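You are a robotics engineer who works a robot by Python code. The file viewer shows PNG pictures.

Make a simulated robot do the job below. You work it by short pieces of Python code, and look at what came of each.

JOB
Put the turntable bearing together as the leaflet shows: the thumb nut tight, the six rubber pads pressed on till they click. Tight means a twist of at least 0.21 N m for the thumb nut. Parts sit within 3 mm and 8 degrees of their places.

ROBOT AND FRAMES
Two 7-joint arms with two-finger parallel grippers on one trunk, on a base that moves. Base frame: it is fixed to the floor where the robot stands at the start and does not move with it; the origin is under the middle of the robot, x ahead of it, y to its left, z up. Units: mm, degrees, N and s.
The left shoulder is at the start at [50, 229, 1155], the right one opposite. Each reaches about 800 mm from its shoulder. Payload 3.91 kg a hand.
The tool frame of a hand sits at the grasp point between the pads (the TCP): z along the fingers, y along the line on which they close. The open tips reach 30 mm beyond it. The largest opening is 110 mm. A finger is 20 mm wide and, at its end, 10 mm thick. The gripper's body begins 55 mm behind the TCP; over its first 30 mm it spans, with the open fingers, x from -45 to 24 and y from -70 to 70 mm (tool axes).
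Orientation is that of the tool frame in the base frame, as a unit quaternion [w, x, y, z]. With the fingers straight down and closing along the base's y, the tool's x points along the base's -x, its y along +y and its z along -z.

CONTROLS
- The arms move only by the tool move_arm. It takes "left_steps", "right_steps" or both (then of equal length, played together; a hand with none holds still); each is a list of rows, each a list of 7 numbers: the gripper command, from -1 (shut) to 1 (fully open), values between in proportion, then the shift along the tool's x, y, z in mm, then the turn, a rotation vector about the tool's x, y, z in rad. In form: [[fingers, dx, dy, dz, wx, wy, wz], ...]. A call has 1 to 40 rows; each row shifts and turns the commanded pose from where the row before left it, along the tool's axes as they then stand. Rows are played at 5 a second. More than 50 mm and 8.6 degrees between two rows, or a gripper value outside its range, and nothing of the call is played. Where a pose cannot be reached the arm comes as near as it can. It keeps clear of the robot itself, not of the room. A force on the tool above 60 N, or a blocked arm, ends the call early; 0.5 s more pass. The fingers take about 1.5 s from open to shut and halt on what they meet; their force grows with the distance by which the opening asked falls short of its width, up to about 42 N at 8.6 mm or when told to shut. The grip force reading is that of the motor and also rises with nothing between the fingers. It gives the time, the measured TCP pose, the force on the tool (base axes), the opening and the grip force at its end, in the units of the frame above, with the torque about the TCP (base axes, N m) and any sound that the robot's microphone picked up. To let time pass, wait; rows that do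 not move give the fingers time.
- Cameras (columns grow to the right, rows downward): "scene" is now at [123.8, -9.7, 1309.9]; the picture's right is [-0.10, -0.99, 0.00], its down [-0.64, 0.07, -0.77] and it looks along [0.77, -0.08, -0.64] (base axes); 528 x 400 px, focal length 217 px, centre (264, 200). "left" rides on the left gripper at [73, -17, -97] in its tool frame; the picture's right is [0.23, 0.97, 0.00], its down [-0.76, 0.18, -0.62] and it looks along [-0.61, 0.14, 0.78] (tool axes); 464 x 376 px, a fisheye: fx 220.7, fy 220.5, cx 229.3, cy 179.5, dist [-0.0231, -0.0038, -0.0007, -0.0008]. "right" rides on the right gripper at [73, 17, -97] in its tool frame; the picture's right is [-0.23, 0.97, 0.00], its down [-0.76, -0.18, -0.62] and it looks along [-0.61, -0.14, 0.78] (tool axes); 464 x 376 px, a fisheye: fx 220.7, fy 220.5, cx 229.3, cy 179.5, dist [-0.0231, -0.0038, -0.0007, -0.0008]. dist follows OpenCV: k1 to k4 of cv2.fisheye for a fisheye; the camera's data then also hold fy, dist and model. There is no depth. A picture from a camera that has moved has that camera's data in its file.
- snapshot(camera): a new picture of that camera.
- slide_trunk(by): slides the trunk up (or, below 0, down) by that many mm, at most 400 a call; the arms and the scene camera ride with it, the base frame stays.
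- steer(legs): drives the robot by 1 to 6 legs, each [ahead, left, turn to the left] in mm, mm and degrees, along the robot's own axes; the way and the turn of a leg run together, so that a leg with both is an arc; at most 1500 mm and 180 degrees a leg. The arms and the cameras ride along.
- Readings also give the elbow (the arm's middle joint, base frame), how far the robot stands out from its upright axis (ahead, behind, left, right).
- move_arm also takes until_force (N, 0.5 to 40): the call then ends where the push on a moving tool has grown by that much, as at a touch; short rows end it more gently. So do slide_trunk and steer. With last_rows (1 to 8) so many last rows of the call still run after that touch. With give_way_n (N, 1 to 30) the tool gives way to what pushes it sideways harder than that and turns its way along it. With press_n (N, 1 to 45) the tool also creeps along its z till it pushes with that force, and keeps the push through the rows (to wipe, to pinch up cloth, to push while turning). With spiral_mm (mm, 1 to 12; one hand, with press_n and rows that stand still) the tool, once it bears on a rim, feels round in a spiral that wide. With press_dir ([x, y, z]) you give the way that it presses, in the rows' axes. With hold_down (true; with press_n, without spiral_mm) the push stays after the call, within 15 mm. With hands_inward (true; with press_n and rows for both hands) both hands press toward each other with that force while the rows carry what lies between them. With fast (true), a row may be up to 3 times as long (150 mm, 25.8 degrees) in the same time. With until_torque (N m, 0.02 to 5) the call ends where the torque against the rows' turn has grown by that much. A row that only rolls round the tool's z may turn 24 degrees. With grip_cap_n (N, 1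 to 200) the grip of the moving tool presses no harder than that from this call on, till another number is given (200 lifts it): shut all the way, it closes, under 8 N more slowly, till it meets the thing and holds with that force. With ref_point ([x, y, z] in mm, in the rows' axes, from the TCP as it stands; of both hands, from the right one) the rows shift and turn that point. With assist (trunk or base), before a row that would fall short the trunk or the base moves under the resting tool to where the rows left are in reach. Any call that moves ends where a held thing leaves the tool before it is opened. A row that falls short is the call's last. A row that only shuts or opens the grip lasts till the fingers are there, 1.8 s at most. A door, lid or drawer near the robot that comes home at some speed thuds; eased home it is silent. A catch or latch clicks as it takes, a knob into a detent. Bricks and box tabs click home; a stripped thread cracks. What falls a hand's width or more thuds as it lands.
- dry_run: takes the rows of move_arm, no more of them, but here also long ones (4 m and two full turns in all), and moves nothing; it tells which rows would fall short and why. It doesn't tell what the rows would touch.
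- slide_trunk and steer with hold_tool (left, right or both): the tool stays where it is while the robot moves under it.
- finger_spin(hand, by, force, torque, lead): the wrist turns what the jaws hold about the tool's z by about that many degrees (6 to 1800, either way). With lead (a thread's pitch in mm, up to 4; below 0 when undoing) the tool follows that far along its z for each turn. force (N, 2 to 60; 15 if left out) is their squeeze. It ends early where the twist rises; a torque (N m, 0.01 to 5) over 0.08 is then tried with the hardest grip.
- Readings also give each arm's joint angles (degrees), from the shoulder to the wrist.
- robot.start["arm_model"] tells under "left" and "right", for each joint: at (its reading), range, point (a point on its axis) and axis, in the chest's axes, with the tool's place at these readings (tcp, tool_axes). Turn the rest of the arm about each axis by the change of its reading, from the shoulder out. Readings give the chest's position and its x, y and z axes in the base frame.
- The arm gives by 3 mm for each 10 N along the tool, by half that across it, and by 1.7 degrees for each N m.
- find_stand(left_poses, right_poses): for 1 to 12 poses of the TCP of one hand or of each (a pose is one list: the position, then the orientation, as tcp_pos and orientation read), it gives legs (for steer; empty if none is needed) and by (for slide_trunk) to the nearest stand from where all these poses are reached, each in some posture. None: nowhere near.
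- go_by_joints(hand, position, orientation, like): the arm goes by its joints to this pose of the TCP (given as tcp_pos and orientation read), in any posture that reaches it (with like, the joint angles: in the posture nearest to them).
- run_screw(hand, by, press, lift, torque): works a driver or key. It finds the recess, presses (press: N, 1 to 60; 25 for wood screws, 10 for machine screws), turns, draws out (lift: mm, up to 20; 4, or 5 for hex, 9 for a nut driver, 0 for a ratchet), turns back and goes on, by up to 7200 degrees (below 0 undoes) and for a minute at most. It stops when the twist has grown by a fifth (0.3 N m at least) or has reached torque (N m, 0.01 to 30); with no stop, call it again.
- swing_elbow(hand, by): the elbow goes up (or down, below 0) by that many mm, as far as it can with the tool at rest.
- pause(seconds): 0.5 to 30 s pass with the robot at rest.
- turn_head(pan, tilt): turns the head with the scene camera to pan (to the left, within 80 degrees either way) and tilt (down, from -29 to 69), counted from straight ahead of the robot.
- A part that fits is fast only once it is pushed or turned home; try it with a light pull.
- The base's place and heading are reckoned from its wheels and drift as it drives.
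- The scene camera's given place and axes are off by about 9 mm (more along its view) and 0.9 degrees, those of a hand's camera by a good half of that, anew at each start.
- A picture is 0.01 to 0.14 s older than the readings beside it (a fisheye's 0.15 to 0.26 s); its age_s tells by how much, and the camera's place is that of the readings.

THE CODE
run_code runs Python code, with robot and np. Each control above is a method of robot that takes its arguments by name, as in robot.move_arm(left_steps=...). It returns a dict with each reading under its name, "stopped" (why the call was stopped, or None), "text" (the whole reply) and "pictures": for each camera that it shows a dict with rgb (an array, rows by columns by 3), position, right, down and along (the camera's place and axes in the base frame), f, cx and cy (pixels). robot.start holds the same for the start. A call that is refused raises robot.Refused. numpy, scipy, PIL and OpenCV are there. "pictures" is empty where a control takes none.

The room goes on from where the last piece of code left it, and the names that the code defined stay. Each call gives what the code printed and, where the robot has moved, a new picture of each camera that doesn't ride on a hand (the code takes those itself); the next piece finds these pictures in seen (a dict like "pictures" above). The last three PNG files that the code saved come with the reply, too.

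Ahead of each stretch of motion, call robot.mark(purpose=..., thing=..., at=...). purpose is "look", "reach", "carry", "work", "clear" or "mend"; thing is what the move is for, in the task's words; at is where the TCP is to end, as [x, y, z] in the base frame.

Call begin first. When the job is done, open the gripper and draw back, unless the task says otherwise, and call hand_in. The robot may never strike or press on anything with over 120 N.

Request:
begin()

```text
The code runs in /workdir/runs/start0.
time: 0.0
left_tcp_pos: [325.2, 259.1, 1197.6]
left_orientation: [0.001, 0.0, 1.0, 0.0]
left_force: [0.0, 0.5, -0.4]
left_moment: [0.01, 0.0, -0.05]
left_opening: 110.0
left_finger_force: 0.1
left_joint angles: [-9.5, 130.5, 38.9, 115.0, 136.6, -92.3, 43.7]
left_elbow: [101.5, 456.0, 1361.6]
right_tcp_pos: [410.6, -75.6, 1181.4]
right_orientation: [0.0, -0.001, 1.0, 0.0]
right_force: [0.4, 0.1, -0.4]
right_moment: [-0.02, 0.01, 0.01]
right_opening: 109.9
right_finger_force: 0.2
right_joint angles: [105.2, 23.0, -69.0, 93.5, -72.8, 115.2, -103.0]
right_elbow: [330.1, -332.5, 1240.1]
trunk travel left (down, up): [-375.0, 128.0]
robot x, y, heading: [-0.1, 0.1, 0.3]
stands out: [455.0, 295.0, 531.0, 401.0]
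chest position: [-0.3, -1.2, 1155.7]
chest axes: [[1.0, 0.0, 0.0], [0.0, 1.0, 0.0], [0.0, 0.0, 1.0]]
head pan, tilt: [-5.8, 39.7]
at 0 s; pictures: scene
```

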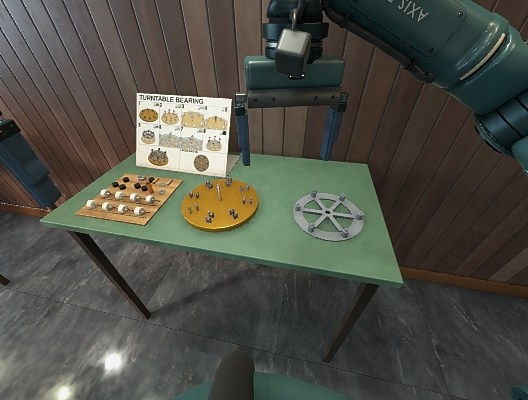

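```python
import cv2, json
from PIL import Image
print(robot.start.keys())
print({k:v for k,v in robot.start.items() if k not in ('pictures','text')})
def save(p,name,scale=3,crop=None):
    im=p['rgb'] if isinstance(p,dict) else p
    if crop: im=im[crop[1]:crop[3],crop[0]:crop[2]]
    im=cv2.resize(im,None,fx=scale,fy=scale,interpolation=cv2.INTER_CUBIC)
    Image.fromarray(im).save(name)
s=robot.snapshot(camera='scene')
print(s.keys())
sp=s['pictures']['scene']
print({k:v for k,v in sp.items() if k!='rgb'})
save(sp,'a.png',4,(30,80,410,300))
l=robot.snapshot(camera='left')['pictures']['left']
r=robot.snapshot(camera='right')['pictures']['right']
print({k:v for k,v in l.items() if k!='rgb'})
save(l,'l.png',2); save(r,'r.png',2)
```

```text
dict_keys(['stopped', 'text', 'time', 'left_tcp_pos', 'left_orientation', 'left_force', 'left_moment', 'left_opening', 'left_finger_force', 'left_joint angles', 'left_elbow', 'right_tcp_pos', 'right_orientation', 'right_force', 'right_moment', 'right_opening', 'right_finger_force', 'right_joint angles', 'right_elbow', 'trunk travel left (down, up)', 'robot x, y, heading', 'stands out', 'chest position', 'chest axes', 'head pan, tilt', 'pictures', 'arm_model'])
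{'stopped': None, 'time': 0.0, 'left_tcp_pos': [325.2, 259.1, 1197.6], 'left_orientation': [0.001, 0.0, 1.0, 0.0], 'left_force': [0.0, 0.5, -0.4], 'left_moment': [0.01, 0.0, -0.05], 'left_opening': 110.0, 'left_finger_force': 0.1, 'left_joint angles': [-9.5, 130.5, 38.9, 115.0, 136.6, -92.3, 43.7], 'left_elbow': [101.5, 456.0, 1361.6], 'right_tcp_pos': [410.6, -75.6, 1181.4], 'right_orientation': [0.0, -0.001, 1.0, 0.0], 'right_force': [0.4, 0.1, -0.4], 'right_moment': [-0.02, 0.01, 0.01], 'right_opening': 109.9, 'right_finger_force': 0.2, 'right_joint angles': [105.2, 23.0, -69.0, 93.5, -72.8, 115.2, -103.0], 'right_elbow': [330.1, -332.5, 1240.1], 'trunk travel left (down, up)': [-375.0, 128.0], 'robot x, y, heading': [-0.1, 0.1, 0.3], 'stands out': [455.0, 295.0, 531.0, 401.0], 'chest position': [-0.3, -1.2, 1155.7], 'chest axes': [[1.0, 0.0, 0.0], [0.0, 1.0, 0.0], [0.0, 0.0, 1.0]], 'head pan, tilt': [-5.8, 39.7], 'arm_model': {'left': {'at': [-9.47, 130.51, 38.92, 114.98, 136.58, -92.31, 43.75], 'range': [[-66.0, 170.0], [-23.0, 147.0], [-147.0, 147.0], [2.0, 144.0], [-164.0, 164.0], [-115.0, 115.0], [-172.0, 172.0]], 'point': [[50.0, 164.6, 0.0], [50.0, 229.0, 0.0], [59.9, 299.7, 59.6], [100.0, 456.5, 205.5], [178.4, 400.5, 223.9], [325.7, 259.6, 232.2], [325.7, 259.6, 177.2]], 'axis': [[0.0, -1.0, 0.0], [0.9864, 0.0, -0.1645], [-0.1068, -0.7603, -0.6408], [0.5224, 0.5054, -0.6868], [-0.7218, 0.691, -0.0405], [-0.6915, -0.7224, 0.0001], [-0.0001, 0.0002, 1.0]], 'slides': [False, False, False, False, False, False, False], 'tcp': [325.7, 259.5, 42.2], 'tool_axes': [[-1.0, 0.0001, -0.0001], [0.0001, 1.0, -0.0002], [0.0001, -0.0002, -1.0]]}, 'right': {'at': [105.16, 23.02, -69.03, 93.54, -72.8, 115.16, -102.99], 'range': [[-66.0, 170.0], [-23.0, 147.0], [-147.0, 147.0],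 [2.0, 144.0], [-164.0, 164.0], [-115.0, 115.0], [-172.0, 172.0]], 'point': [[50.0, -164.6, 0.0], [50.0, -229.0, 0.0], [132.6, -265.4, 22.4], [330.6, -333.1, 83.4], [368.1, -255.1, 129.6], [409.7, -75.2, 216.4], [409.7, -75.2, 161.4]], 'axis': [[0.0, -1.0, 0.0], [0.2615, 0.0, -0.9652], [0.8883, -0.3911, 0.2407], [-0.3793, -0.3294, 0.8646], [0.2036, 0.8819, 0.4253], [-0.9744, 0.2249, 0.0001], [-0.0001, 0.0001, -1.0]], 'slides': [False, False, False, False, False, False, False], 'tcp': [409.7, -75.2, 26.4], 'tool_axes': [[-1.0, 0.0001, 0.0001], [0.0001, 1.0, 0.0001], [-0.0001, 0.0001, -1.0]]}}}
dict_keys(['stopped', 'text', 'taken', 'pictures'])
{'position': array([ 123.8,   -9.7, 1309.9]), 'right': array([-0.1018, -0.9948,  0.    ]), 'down': array([-0.6358,  0.065 , -0.7691]), 'along': array([ 0.7651, -0.0783, -0.6392]), 'f': 217.1, 'cx': 264.0, 'cy': 200.0, 'age_s': 0.11}
{'position': array([ 253.3,  243.1, 1293.3]), 'right': array([-0.2263,  0.9741, -0.0017]), 'down': array([0.7614, 0.178 , 0.6234]), 'along': array([ 0.6075,  0.1398, -0.7819]), 'f': 220.7, 'cx': 229.3, 'cy': 179.5, 'fy': 220.5, 'dist': array([-0.0231, -0.0038, -0.0007, -0.0008]), 'model': 'fisheye', 'age_s': 0.256}
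at 0 s; pictures: a.png, l.png, r.png
```

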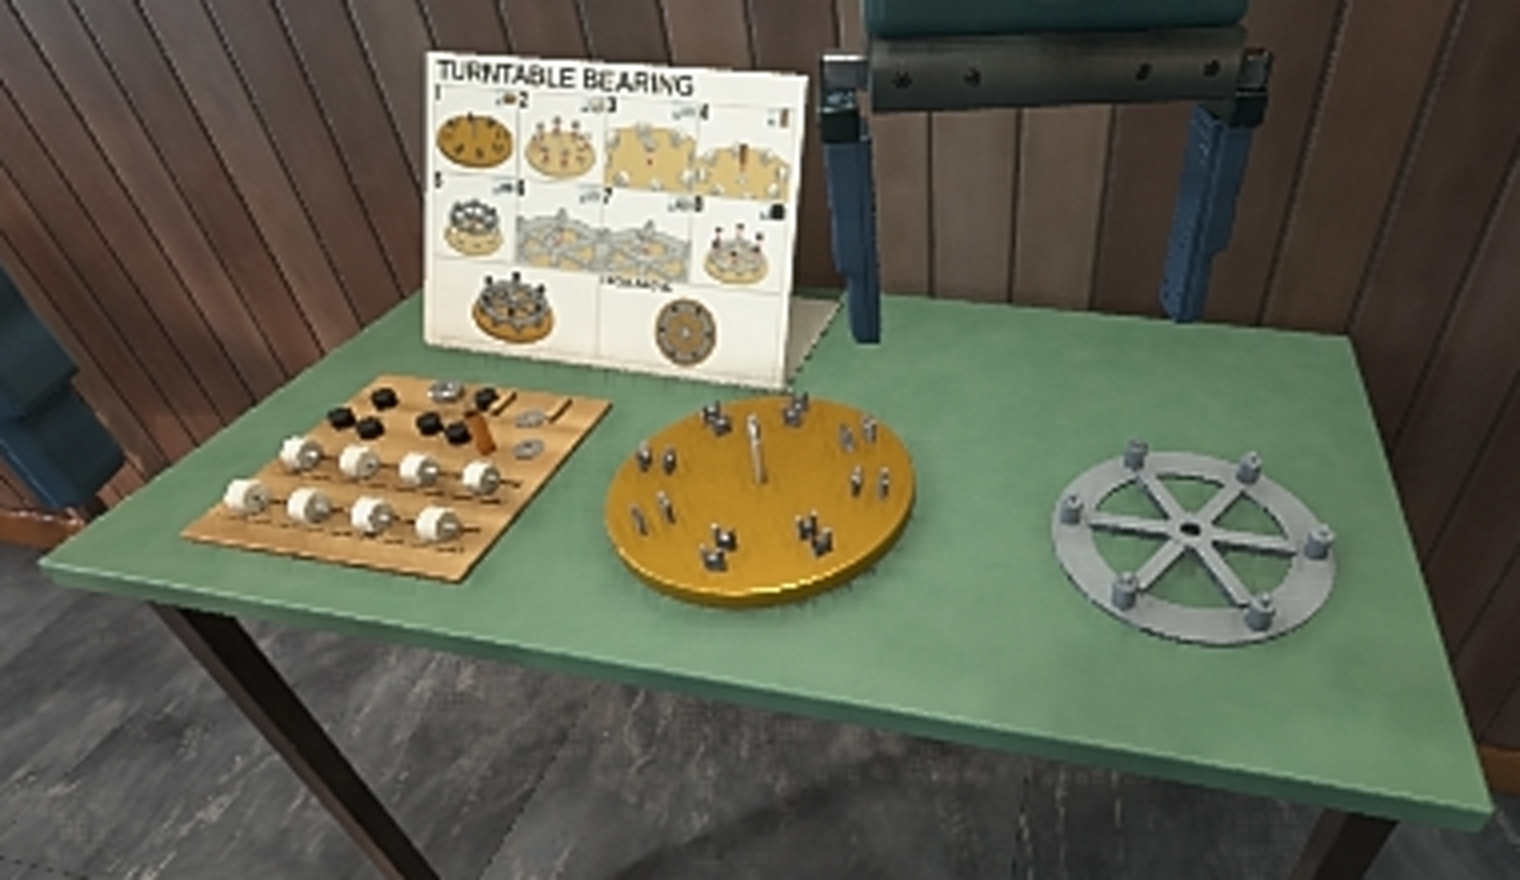

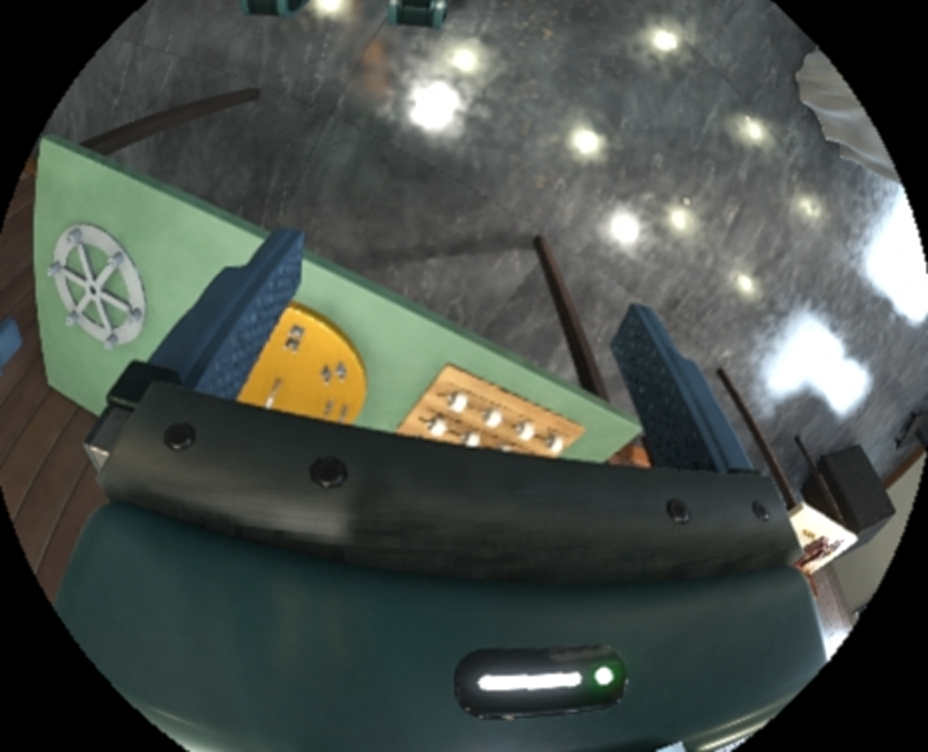

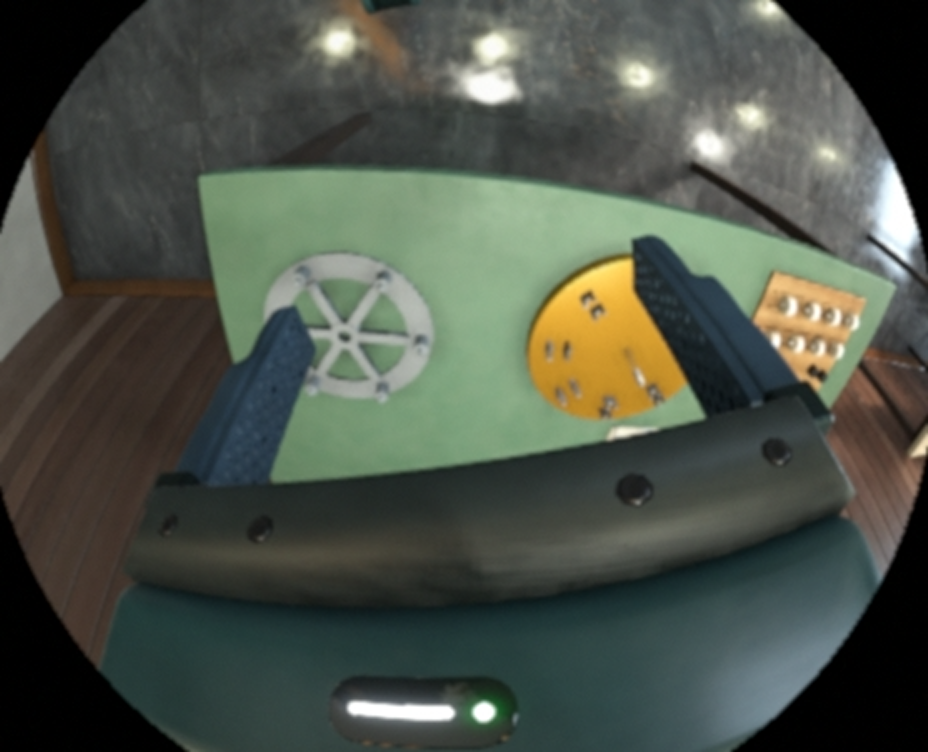

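```python
from scipy.spatial.transform import Rotation as Rot
def ray(p,u,v):
    if p.get('model')=='fisheye':
        xd=(u-p['cx'])/p['f']; yd=(v-p['cy'])/p['fy']
        td=np.hypot(xd,yd); k=p['dist']; t=td
        for _ in range(20):
            t=td/(1+k[0]*t**2+k[1]*t**4+k[2]*t**6+k[3]*t**8)
        s=np.sin(t)/td if td>1e-9 else 1
        d=np.array([xd*s,yd*s,np.cos(t)])
    else:
        d=np.array([(u-p['cx'])/p['f'],(v-p['cy'])/p['f'],1.]); d/=np.linalg.norm(d)
    w=d[0]*p['right']+d[1]*p['down']+d[2]*p['along']
    return w/np.linalg.norm(w)
def proj(p,X):
    X=np.asarray(X,float); d=X-p['position']
    x=d@p['right']; y=d@p['down']; z=d@p['along']
    if p.get('model')=='fisheye':
        r=np.hypot(x,y); t=np.arctan2(r,z); k=p['dist']
        td=t*(1+k[0]*t**2+k[1]*t**4+k[2]*t**6+k[3]*t**8)
        s=td/np.maximum(r,1e-9)
        return np.stack([p['cx']+p['f']*x*s,p['cy']+p['fy']*y*s],-1)
    return np.stack([p['cx']+p['f']*x/z,p['cy']+p['f']*y/z],-1)
def onz(p,u,v,z):
    d=ray(p,u,v); return p['position']+d*(z-p['position'][2])/d[2]
def tri(obs):
    A=np.zeros((3,3)); b=np.zeros(3)
    for p,u,v in obs:
        d=ray(p,u,v); M=np.eye(3)-np.outer(d,d); A+=M; b+=M@p['position']
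    X=np.linalg.solve(A,b)
    return X,[np.round(proj(p,X)-[u,v],1) for p,u,v in obs]
S=lambda x,y:(sp,30+(x+.5)/4-.5,80+(y+.5)/4-.5)
L=lambda x,y:(l,(x+.5)/2-.5,(y+.5)/2-.5)
R_=lambda x,y:(r,(x+.5)/2-.5,(y+.5)/2-.5)
np.set_printoptions(precision=1,suppress=True)
print('spider hub',tri([S(1191,528),L(93,290),R_(344,337)]))
print('table FR',tri([S(1492,810),L(43,138),R_(200,177)]))
print('table FL',tri([S(42,564),L(640,428),R_(895,286)]))
print('tray FR',tri([S(459,580),L(447,365),R_(775,272)]))
print('tray FL',tri([S(181,538),L(585,428),R_(866,298)]))
print('post base',tri([S(760,482),L(279,380),R_(627,350)]))
```

```text
spider hub (array([ 608.8, -266.1,  836.7]), [array([1. , 0.6]), array([-0.4,  1.4]), array([ 1.1, -1.2])])
table FR (array([ 357.7, -367. ,  824.2]), [array([0.5, 2.5]), array([-1.2,  1.8]), array([ 0.9, -0.4])])
table FL (array([704.2, 670.3, 811.4]), [array([-1.2, -2.7]), array([0.5, 0.1]), array([-1.5, -2.1])])
tray FR (array([631. , 314. , 825.6]), [array([-1. , -1.7]), array([0.3, 0.4]), array([-1.7, -1.9])])
tray FL (array([709.9, 559.7, 823.3]), [array([-1. , -2.4]), array([ 0.5, -0.1]), array([-1.4, -1.9])])
post base (array([702.1,  80.1, 843.6]), [array([ 0.5, -1.1]), array([0.6, 0.9]), array([-0.5, -2.2])])
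at 0 s; pictures: none, as the robot has not moved
```

```python
def Z(o,z): return onz(*o,z)
for n,o,z in [('FR',S(1492,810),825),('FL',S(42,564),825),('BR',S(1350,338),825),('BL-ish',S(420,292),825),
 ('trayFR',S(459,580),828),('trayFL',S(181,538),828),('trayBR',S(612,401),828),('trayBL',S(379,376),828),
 ('leafL',S(426,345),825),('leafR',S(785,387),825),
 ('baseL',S(606,520),843),('baseR',S(915,475),843),('baseF',S(730,592),843),('baseB',S(790,396),843),('post',S(760,482),843),
 ('spL',S(1052,520),830),('spR',S(1336,565),830),('hub',S(1191,528),835),
 ('r1',S(245,497),843),('r2',S(308,506),843),('r3',S(371,515),843),('r4',S(437,524),843),('r5',S(299,454),843),('r8',S(480,477),843),
 ('washer1',S(528,449),830),('washer2',S(530,417),830),('nut',S(446,391),835),('sleeve',S(486,450),830)]:
    print(n,Z(o,z))
save(sp,'a.png',10,(130,88,240,180))
save(sp,'b.png',10,(70,165,190,230))
```

```text
FR [ 363.4 -368.8  825. ]
FL [675.  639.6 825. ]
BR [ 901.9 -541.4  825. ]
BL-ish [1116.  505.  825.]
trayFR [620.7 306.9 828. ]
trayFL [691.8 544.4 828. ]
trayBR [855.4 235.2 828. ]
trayBL [925.4 479.1 828. ]
leafL [989.2 455.7 825. ]
leafR [867.7  68.3 825. ]
baseL [661.8 201.3 843. ]
baseR [693.2 -48.8 843. ]
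baseF [572.6  96.5 843. ]
baseB [824.   60.1 843. ]
post [697.2  81.6 843. ]
spL [ 639.5 -156.9  830. ]
spR [ 566.1 -365.4  830. ]
hub [ 613.3 -264.6  835. ]
r1 [720.8 502.4 843. ]
r2 [703.8 445.7 843. ]
r3 [687.1 390.4 843. ]
r4 [670.6 334.  843. ]
r5 [776.9 484.7 843. ]
r8 [728.  317.7 843. ]
washer1 [781.8 295.6 830. ]
washer2 [832.9 306.6 830. ]
nut [879.  396.3 835. ]
sleeve [784.1 333.  830. ]
at 0 s; pictures: a.png, b.png
```

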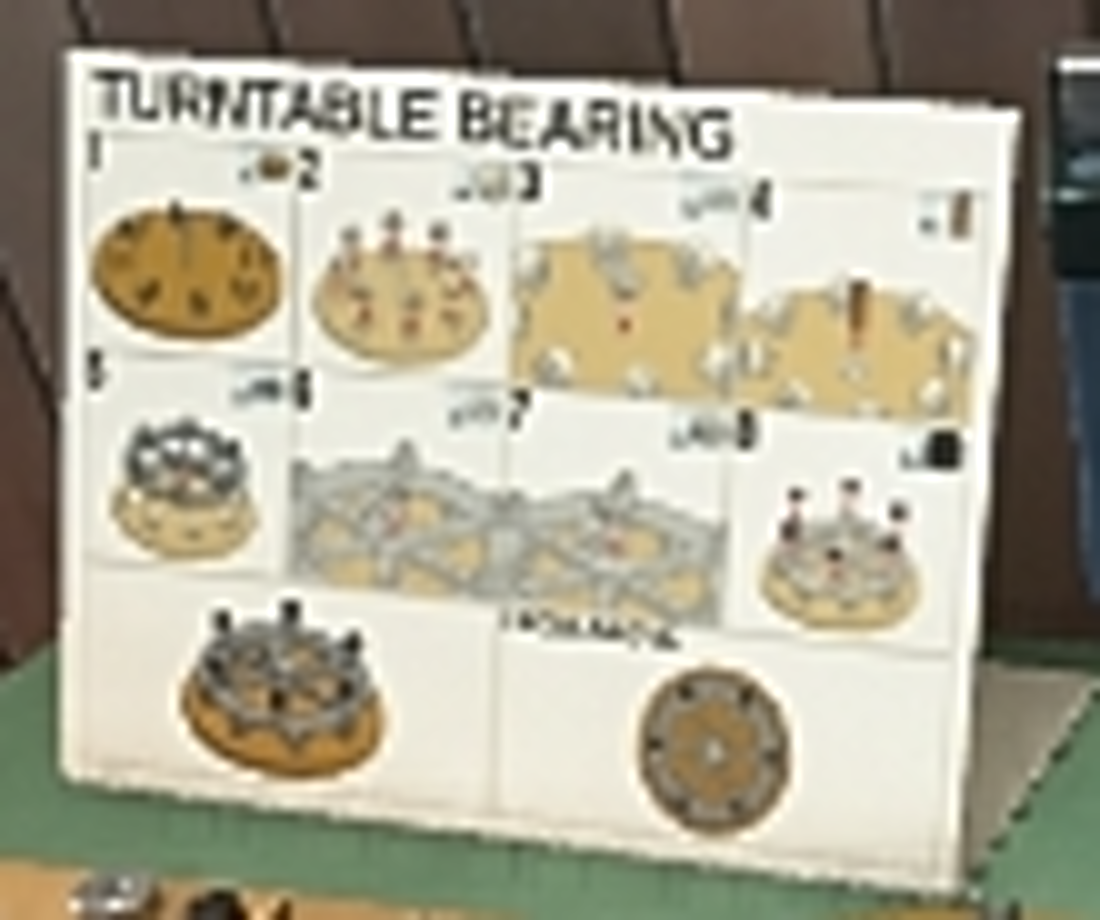

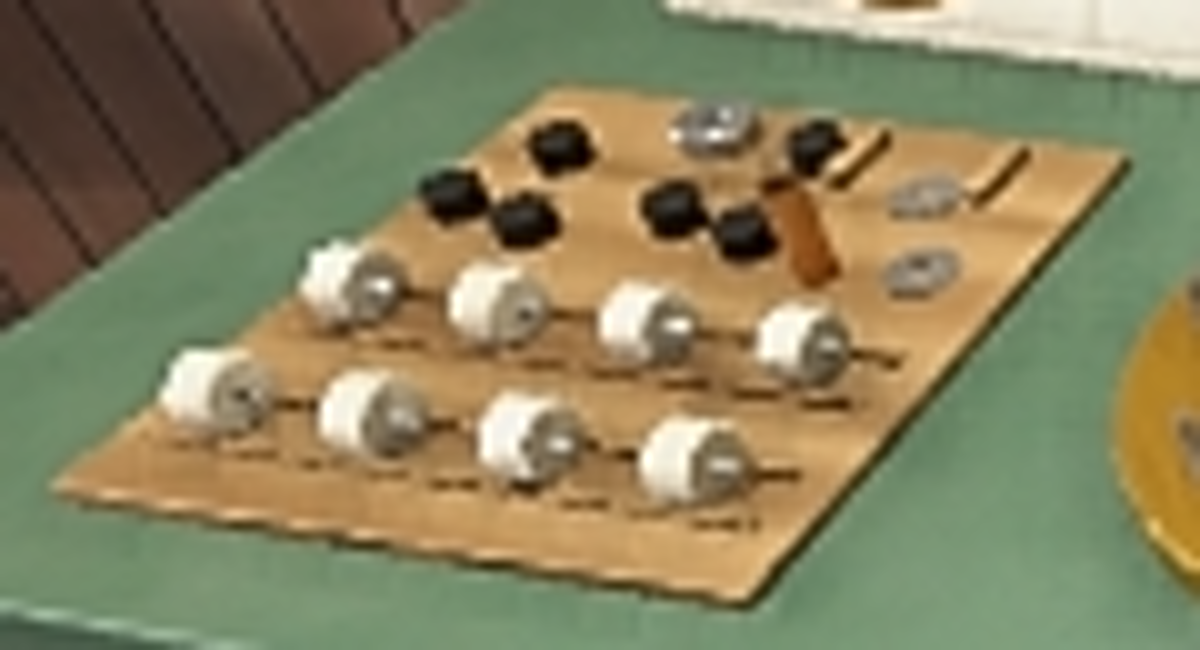

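```python
print('wheels',onz(l,135,3,100),onz(l,210,7,100),onz(r,195,3,100))
for z in (200,300,400,800,1100): print(z,onz(sp,235,350,z),onz(sp,270,375,z),onz(sp,180,398,z))
save(sp,'a.png',4,(130,320,400,400))
def Rdown(yaw):
    # fingers down, tool x = -heading(yaw)
    return Rot.from_euler('z',yaw,degrees=True)*Rot.from_quat([0,1,0,0])
def q(Rr):
    x,y,z,w=Rr.as_quat(); return [w,x,y,z]
def P(x,y,z,yaw): return [x,y,z]+q(Rdown(yaw))
lp=[P(720,502,870,-107),P(670,334,870,-107),P(879,396,860,-17),P(870,480,860,-17),P(697,82,900,-17),P(790,55,885,-107),P(600,110,885,-107),P(667,-15,885,-17),P(727,180,885,-17)]
rp=[P(613,-265,860,-17),P(697,82,920,-17)]
print(robot.find_stand(left_poses=lp,right_poses=rp)['text'])
```

```text
wheels [ 135.9 -295.4  100. ] [130.2 113.6 100. ] [ 127.4 -180.6  100. ]
200 [445.6  84.6 200. ] [344.  -56.8 200. ] [309.8 293.2 200. ]
300 [416.6  76.1 300. ] [324.1 -52.5 300. ] [293.  265.9 300. ]
400 [387.6  67.6 400. ] [304.3 -48.3 400. ] [276.3 238.6 400. ]
800 [271.6  33.6 800. ] [224.9 -31.3 800. ] [209.2 129.5 800. ]
1100 [ 184.7    8.1 1100. ] [ 165.4  -18.6 1100. ] [ 159.    47.6 1100. ]
legs: [[300.0, 150.0, 0.0], [0.0, 0.0, -15.0]]
by: 0.0
at 0 s; pictures: scene, a.png
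```

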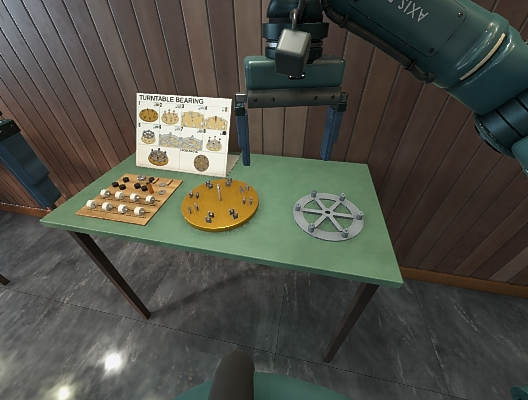

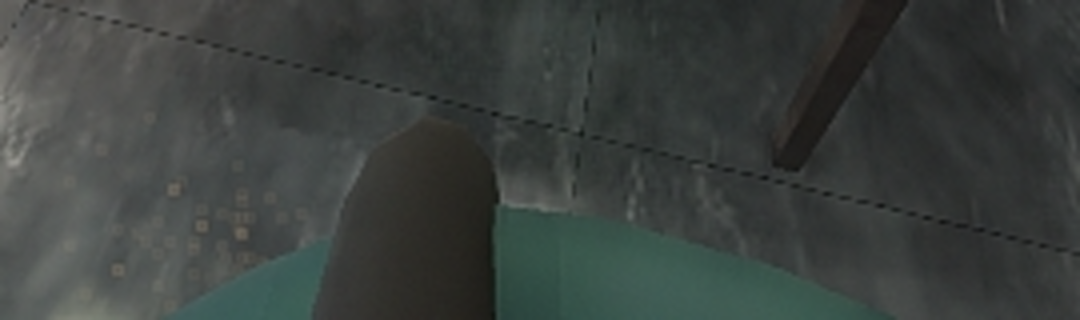

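```python
th=np.radians(-17.2); eu=np.array([np.cos(th),np.sin(th)]); ev=np.array([-np.sin(th),np.cos(th)])
d=200*eu+270*ev
h=th/2; c,s_=np.cos(-h),np.sin(-h)
al=np.array([c*d[0]-s_*d[1],s_*d[0]+c*d[1]])/(np.sin(h)/h)
print(d,al)
e=d+325*eu+259*ev
robot.mark(purpose='reach',thing='turntable parts on the table',at=[float(e[0]),float(e[1]),1197.])
st=robot.steer(legs=[[float(al[0]),float(al[1]),-17.5]])
print(st['text'])
sp2=robot.snapshot(camera='scene')['pictures']['scene']
l2=robot.snapshot(camera='left')['pictures']['left']
r2=robot.snapshot(camera='right')['pictures']['right']
save(sp2,'a.png',3); save(l2,'l.png',2); save(r2,'r.png',2)
```

```text
[270.9 198.8] [239.  237.9]
time: 2.5
left_tcp_pos: [664.4, 343.9, 1196.2]
left_orientation: [-0.001, 0.154, 0.988, -0.001]
left_force: [-0.2, 0.3, 0.0]
left_moment: [0.0, 0.03, -0.01]
left_opening: 110.0
left_finger_force: 0.0
left_joint angles: [-9.5, 130.5, 38.9, 114.9, 136.6, -92.3, 43.7]
left_elbow: [510.2, 604.5, 1360.0]
right_tcp_pos: [640.6, -0.2, 1182.0]
right_orientation: [-0.002, 0.155, 0.988, 0.001]
right_force: [-0.1, -0.1, 0.7]
right_moment: [-0.05, 0.0, 0.0]
right_opening: 109.9
right_finger_force: 0.1
right_joint angles: [105.2, 23.0, -69.0, 93.5, -72.8, 115.2, -103.0]
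right_elbow: [484.6, -220.7, 1237.5]
trunk travel left (down, up): [-375.0, 128.0]
robot x, y, heading: [275.9, 196.7, -17.6]
stands out: [455.0, 295.0, 532.0, 400.0]
chest position: [273.6, 195.1, 1154.3]
chest axes: [[0.9524, -0.3047, -0.0008], [0.3047, 0.9524, -0.0008], [0.001, 0.0005, 1.0]]
head pan, tilt: [-5.8, 39.7]
at 3 s; pictures: scene, a.png, l.png, r.png
```

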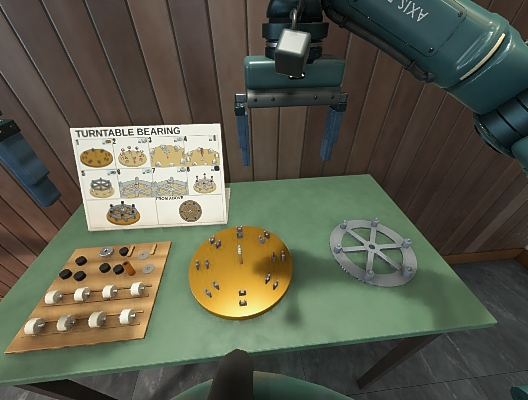

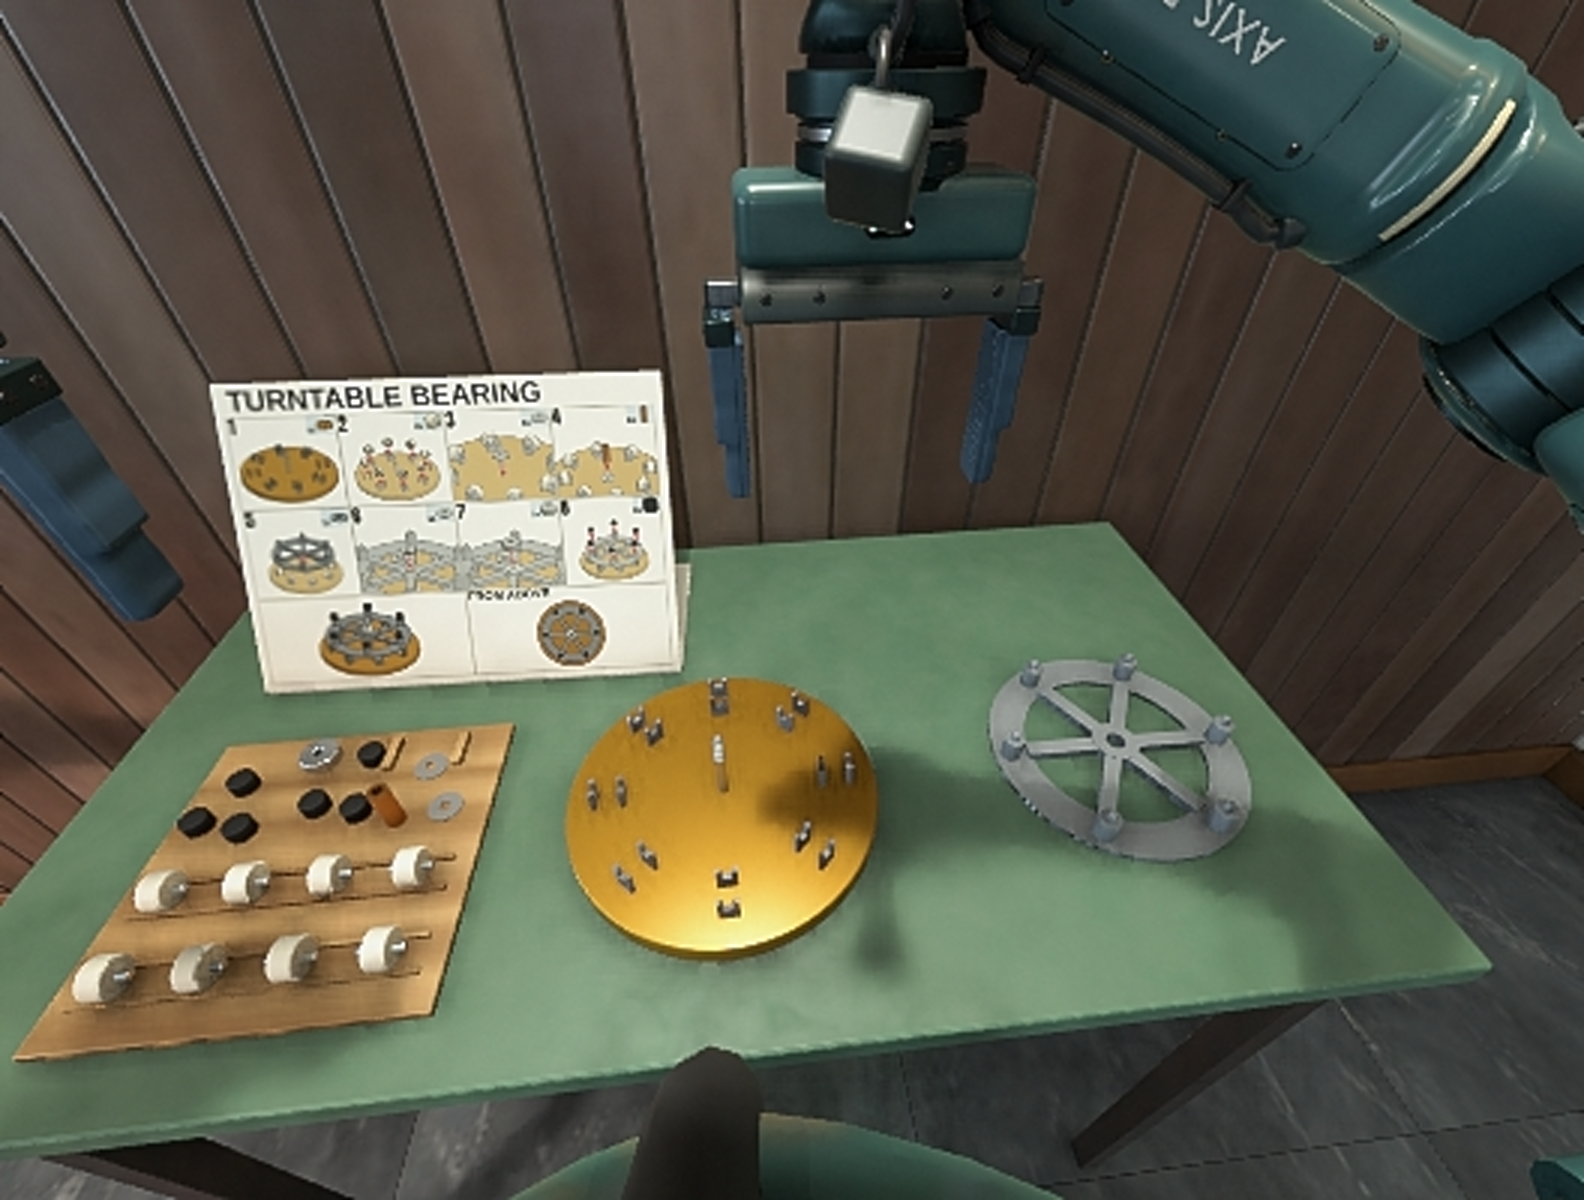

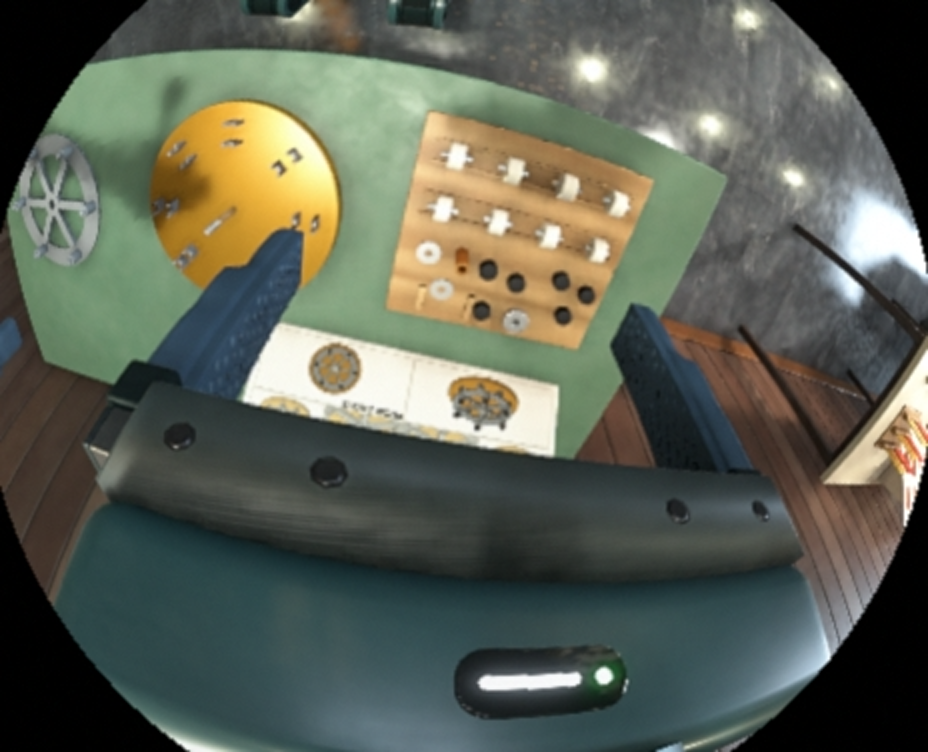

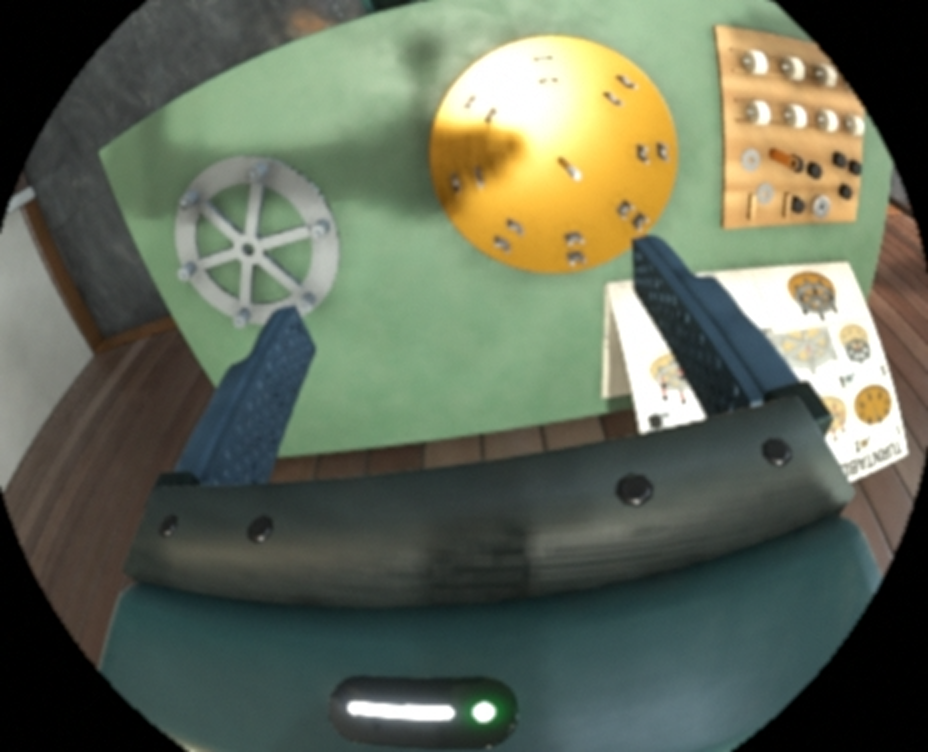

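```python
def snap(cam,n=4):
    ps=[robot.snapshot(camera=cam)['pictures'][cam] for _ in range(n)]
    p=dict(ps[-1]); p['rgb']=np.mean([x['rgb'].astype(float) for x in ps],0).round().astype(np.uint8)
    return p
sp2=snap('scene',6); l2=snap('left'); r2=snap('right')
save(sp2,'a.png',9,(65,120,235,235)); save(sp2,'b.png',9,(0,235,180,360)); save(sp2,'c.png',7,(180,210,425,325))
```

```text
at 3 s; pictures: a.png, b.png, c.png
```

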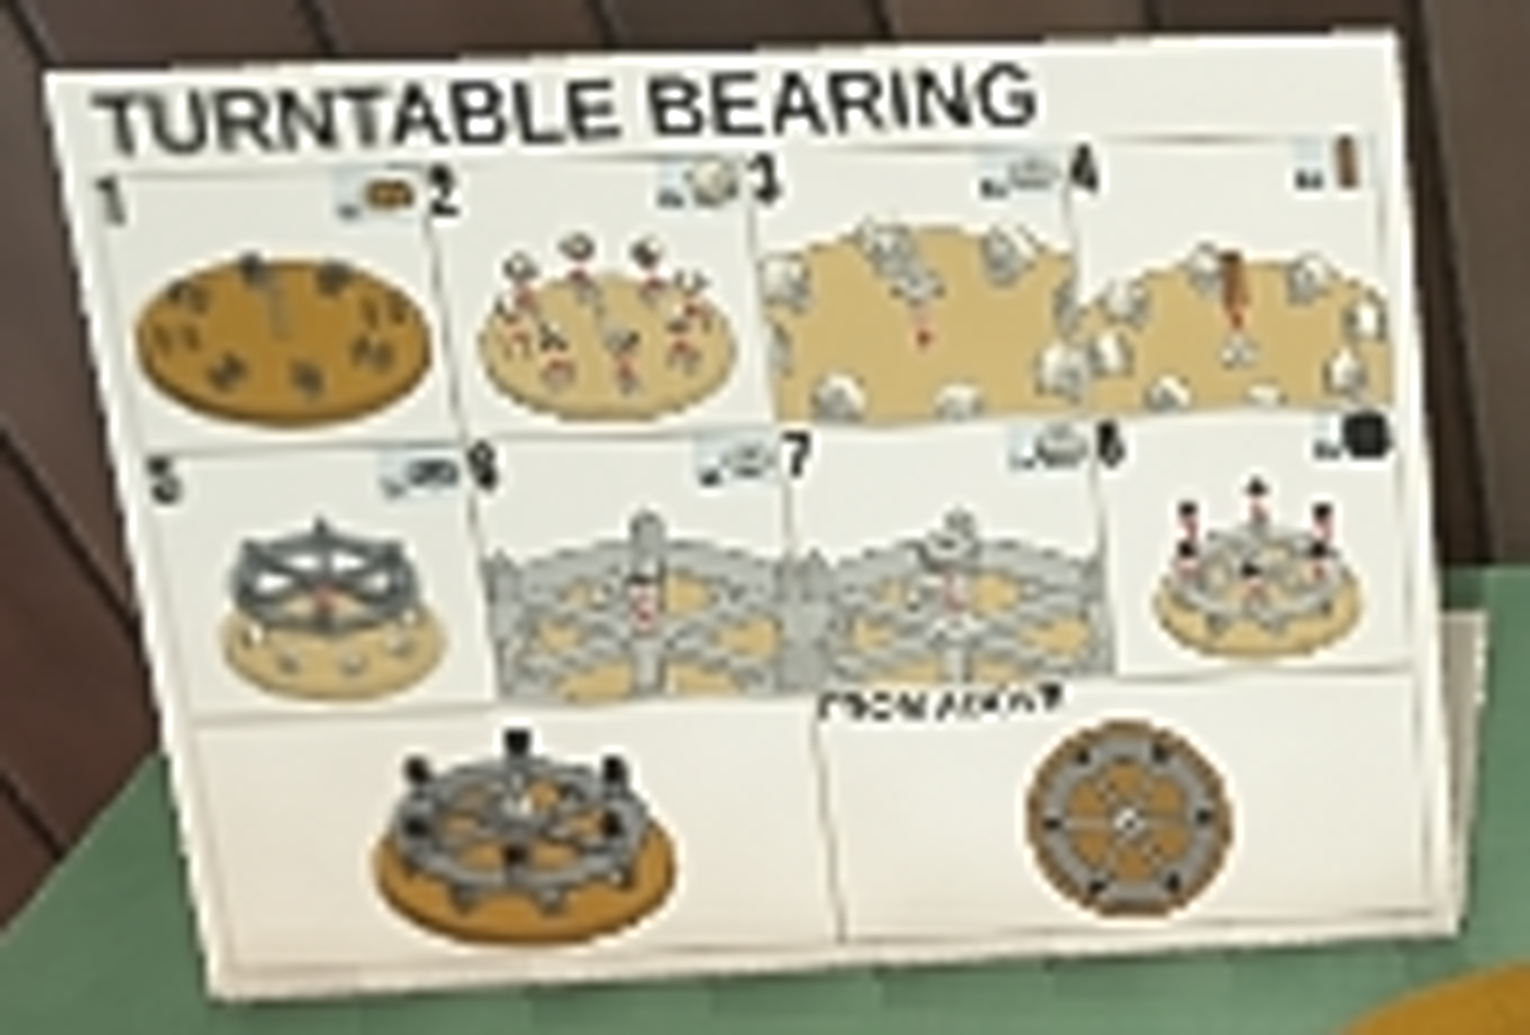

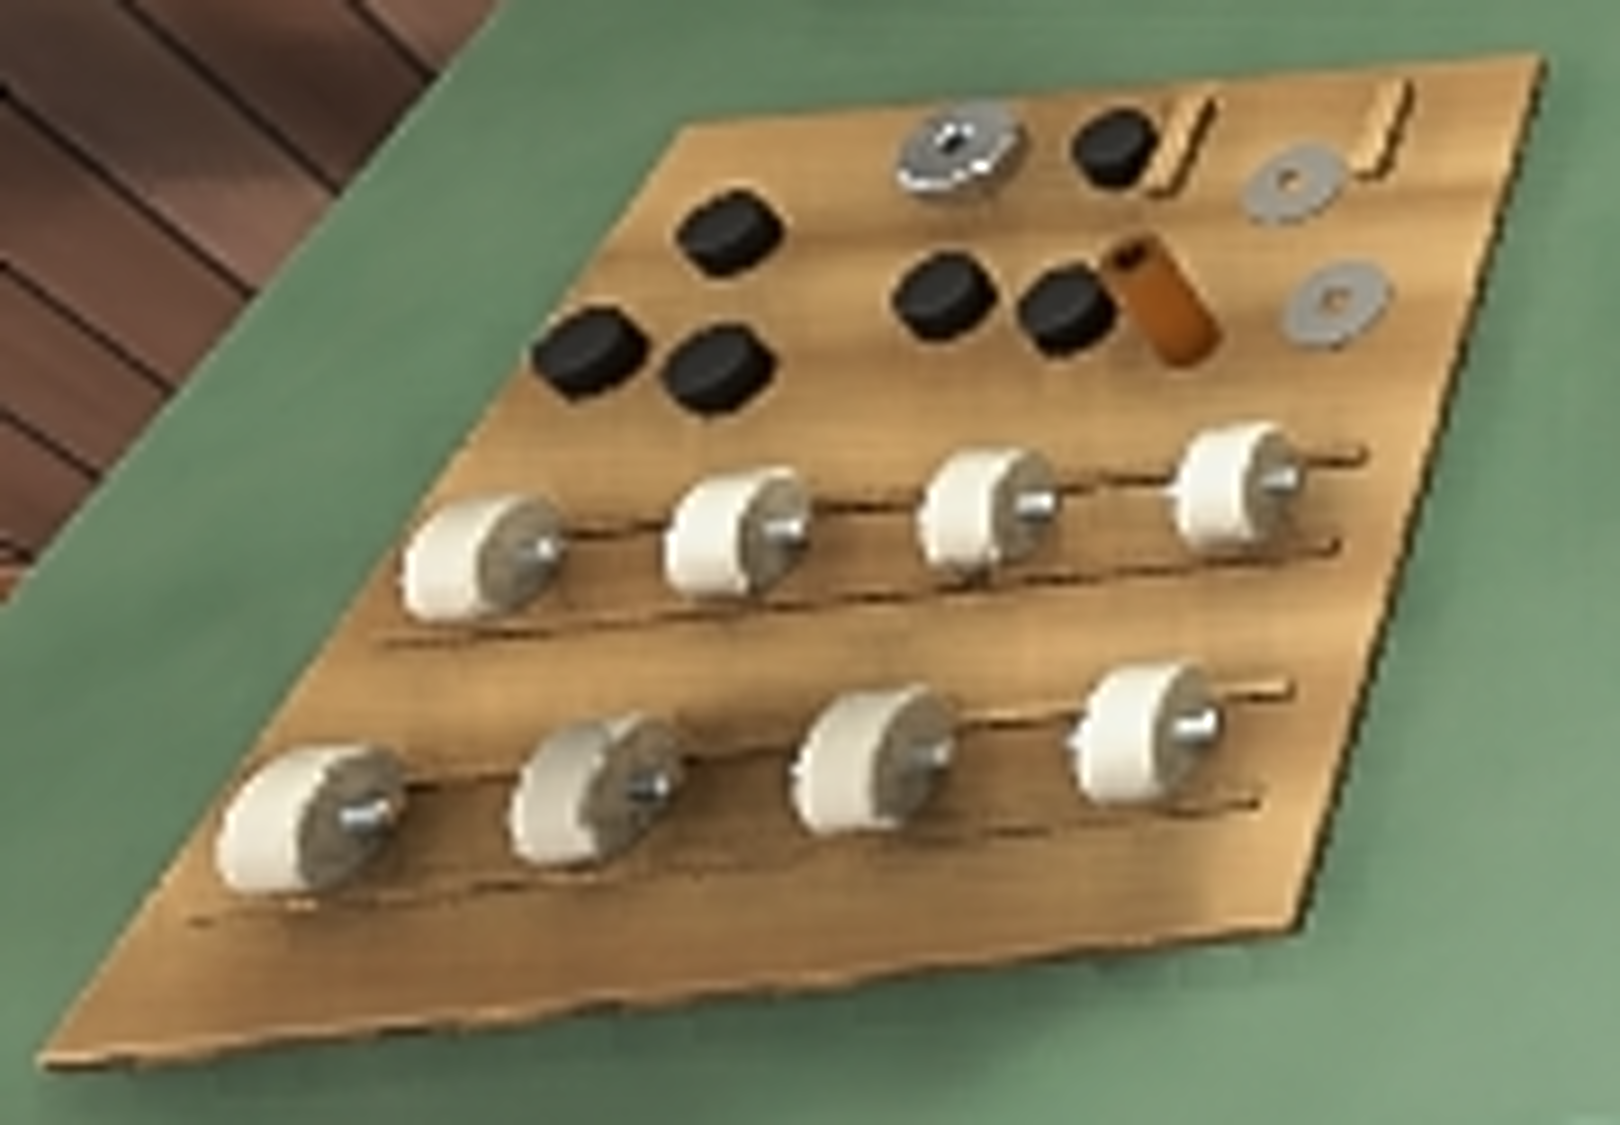

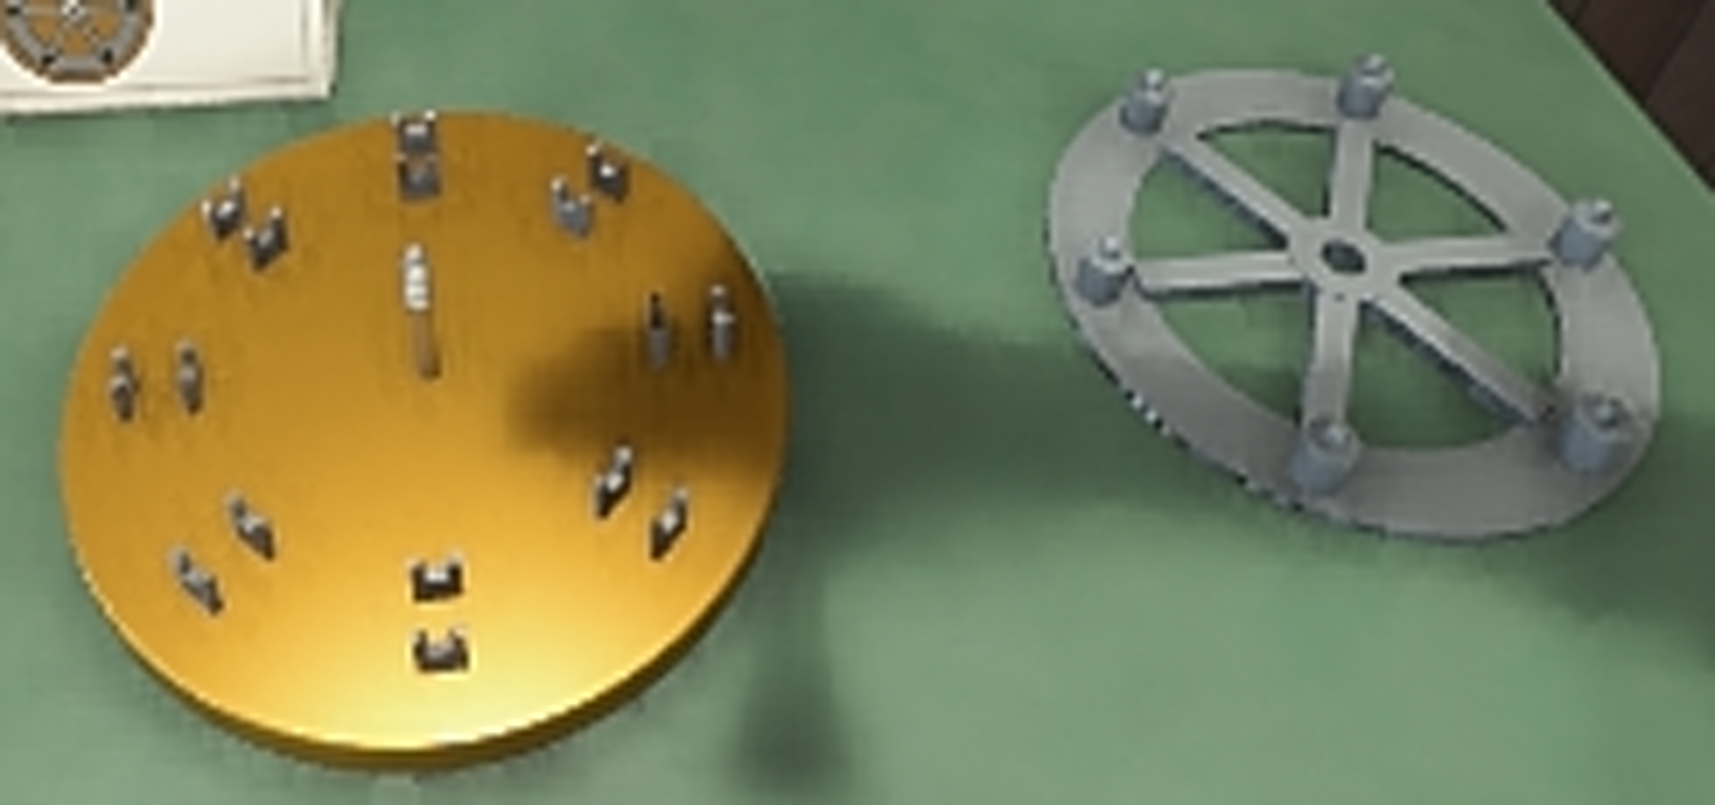

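```python
def pose(st,hand):
    w,x,y,z=st[hand+'_orientation']; return np.array(st[hand+'_tcp_pos'],float),Rot.from_quat([x,y,z,w])
np.set_printoptions(precision=3,suppress=True)
for nm,s0,p in [('left',robot.start,l),('left',st,l2),('right',robot.start,r),('right',st,r2)]:
    t,Rr=pose(s0,nm); print(nm,Rr.inv().apply(p['position']-t),Rr.inv().apply(p['right']),Rr.inv().apply(p['down']),Rr.inv().apply(p['along']))
def view(p,name,scale,crop,pts=None,lines=None,grid=10,gamma=1.0,ret=False):
    x0,y0,x1,y1=crop
    im=p['rgb'][y0:y1,x0:x1]
    if gamma!=1: im=(255*(im/255.)**gamma).astype(np.uint8)
    im=cv2.resize(im,None,fx=scale,fy=scale,interpolation=cv2.INTER_CUBIC).copy()
    f=lambda uv:(int(round(((uv[0]-x0+.5)*scale-.5)*16)),int(round(((uv[1]-y0+.5)*scale-.5)*16)))
    if lines is not None:
        for Ln in lines:
            uv=proj(p,np.array(Ln))
            for a,b in zip(uv[:-1],uv[1:]): cv2.line(im,f(a),f(b),(255,0,0),1,cv2.LINE_AA,4)
    if pts is not None:
        for uv in proj(p,np.array(pts)): cv2.circle(im,f(uv),40,(255,0,255),-1,cv2.LINE_AA,4)
    if grid:
        for x in range((x0//grid+1)*grid,x1,grid):
            X=int((x-x0+.5)*scale); cv2.line(im,(X,0),(X,8),(255,255,0),1); cv2.putText(im,str(x),(X-12,20),0,.38,(255,255,0),1)
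        for y in range((y0//grid+1)*grid,y1,grid):
            Y=int((y-y0+.5)*scale); cv2.line(im,(0,Y),(8,Y),(255,255,0),1); cv2.putText(im,str(y),(10,Y+4),0,.38,(255,255,0),1)
    if ret: return im
    Image.fromarray(im).save(name)
def fingerlines(t,Rr,op):
    Ls=[]
    for sg in (-1,1):
        y=sg*op/2
        Ls.append([[10,y,z] for z in np.linspace(-50,30,9)]+[[-10,y,z] for z in np.linspace(30,-50,9)])
        Ls.append([[10,y,30],[10,y+sg*10,30],[10,y+sg*10,10]])
    return [t+Rr.apply(np.array(x,float)) for x in Ls]
t,Rr=pose(st,'left')
view(l2,'a.png',8,(60,100,180,220),lines=fingerlines(t,Rr,110),gamma=.6)
view(l2,'b.png',8,(290,135,410,255),lines=fingerlines(t,Rr,110),gamma=.6)
```

```text
left [ 71.708 -16.    -95.844] [0.226 0.974 0.001] [-0.763  0.178 -0.622] [-0.606  0.14   0.783]
left [ 73.186 -15.47  -97.243] [0.226 0.974 0.   ] [-0.761  0.177 -0.624] [-0.608  0.141  0.781]
right [ 73.663  18.547 -97.4  ] [-0.23   0.973 -0.001] [-0.761 -0.181 -0.624] [-0.607 -0.143  0.782]
right [ 72.719  16.894 -96.468] [-0.226  0.974  0.003] [-0.761 -0.174 -0.625] [-0.609 -0.143  0.78 ]
at 3 s; pictures: a.png, b.png
```

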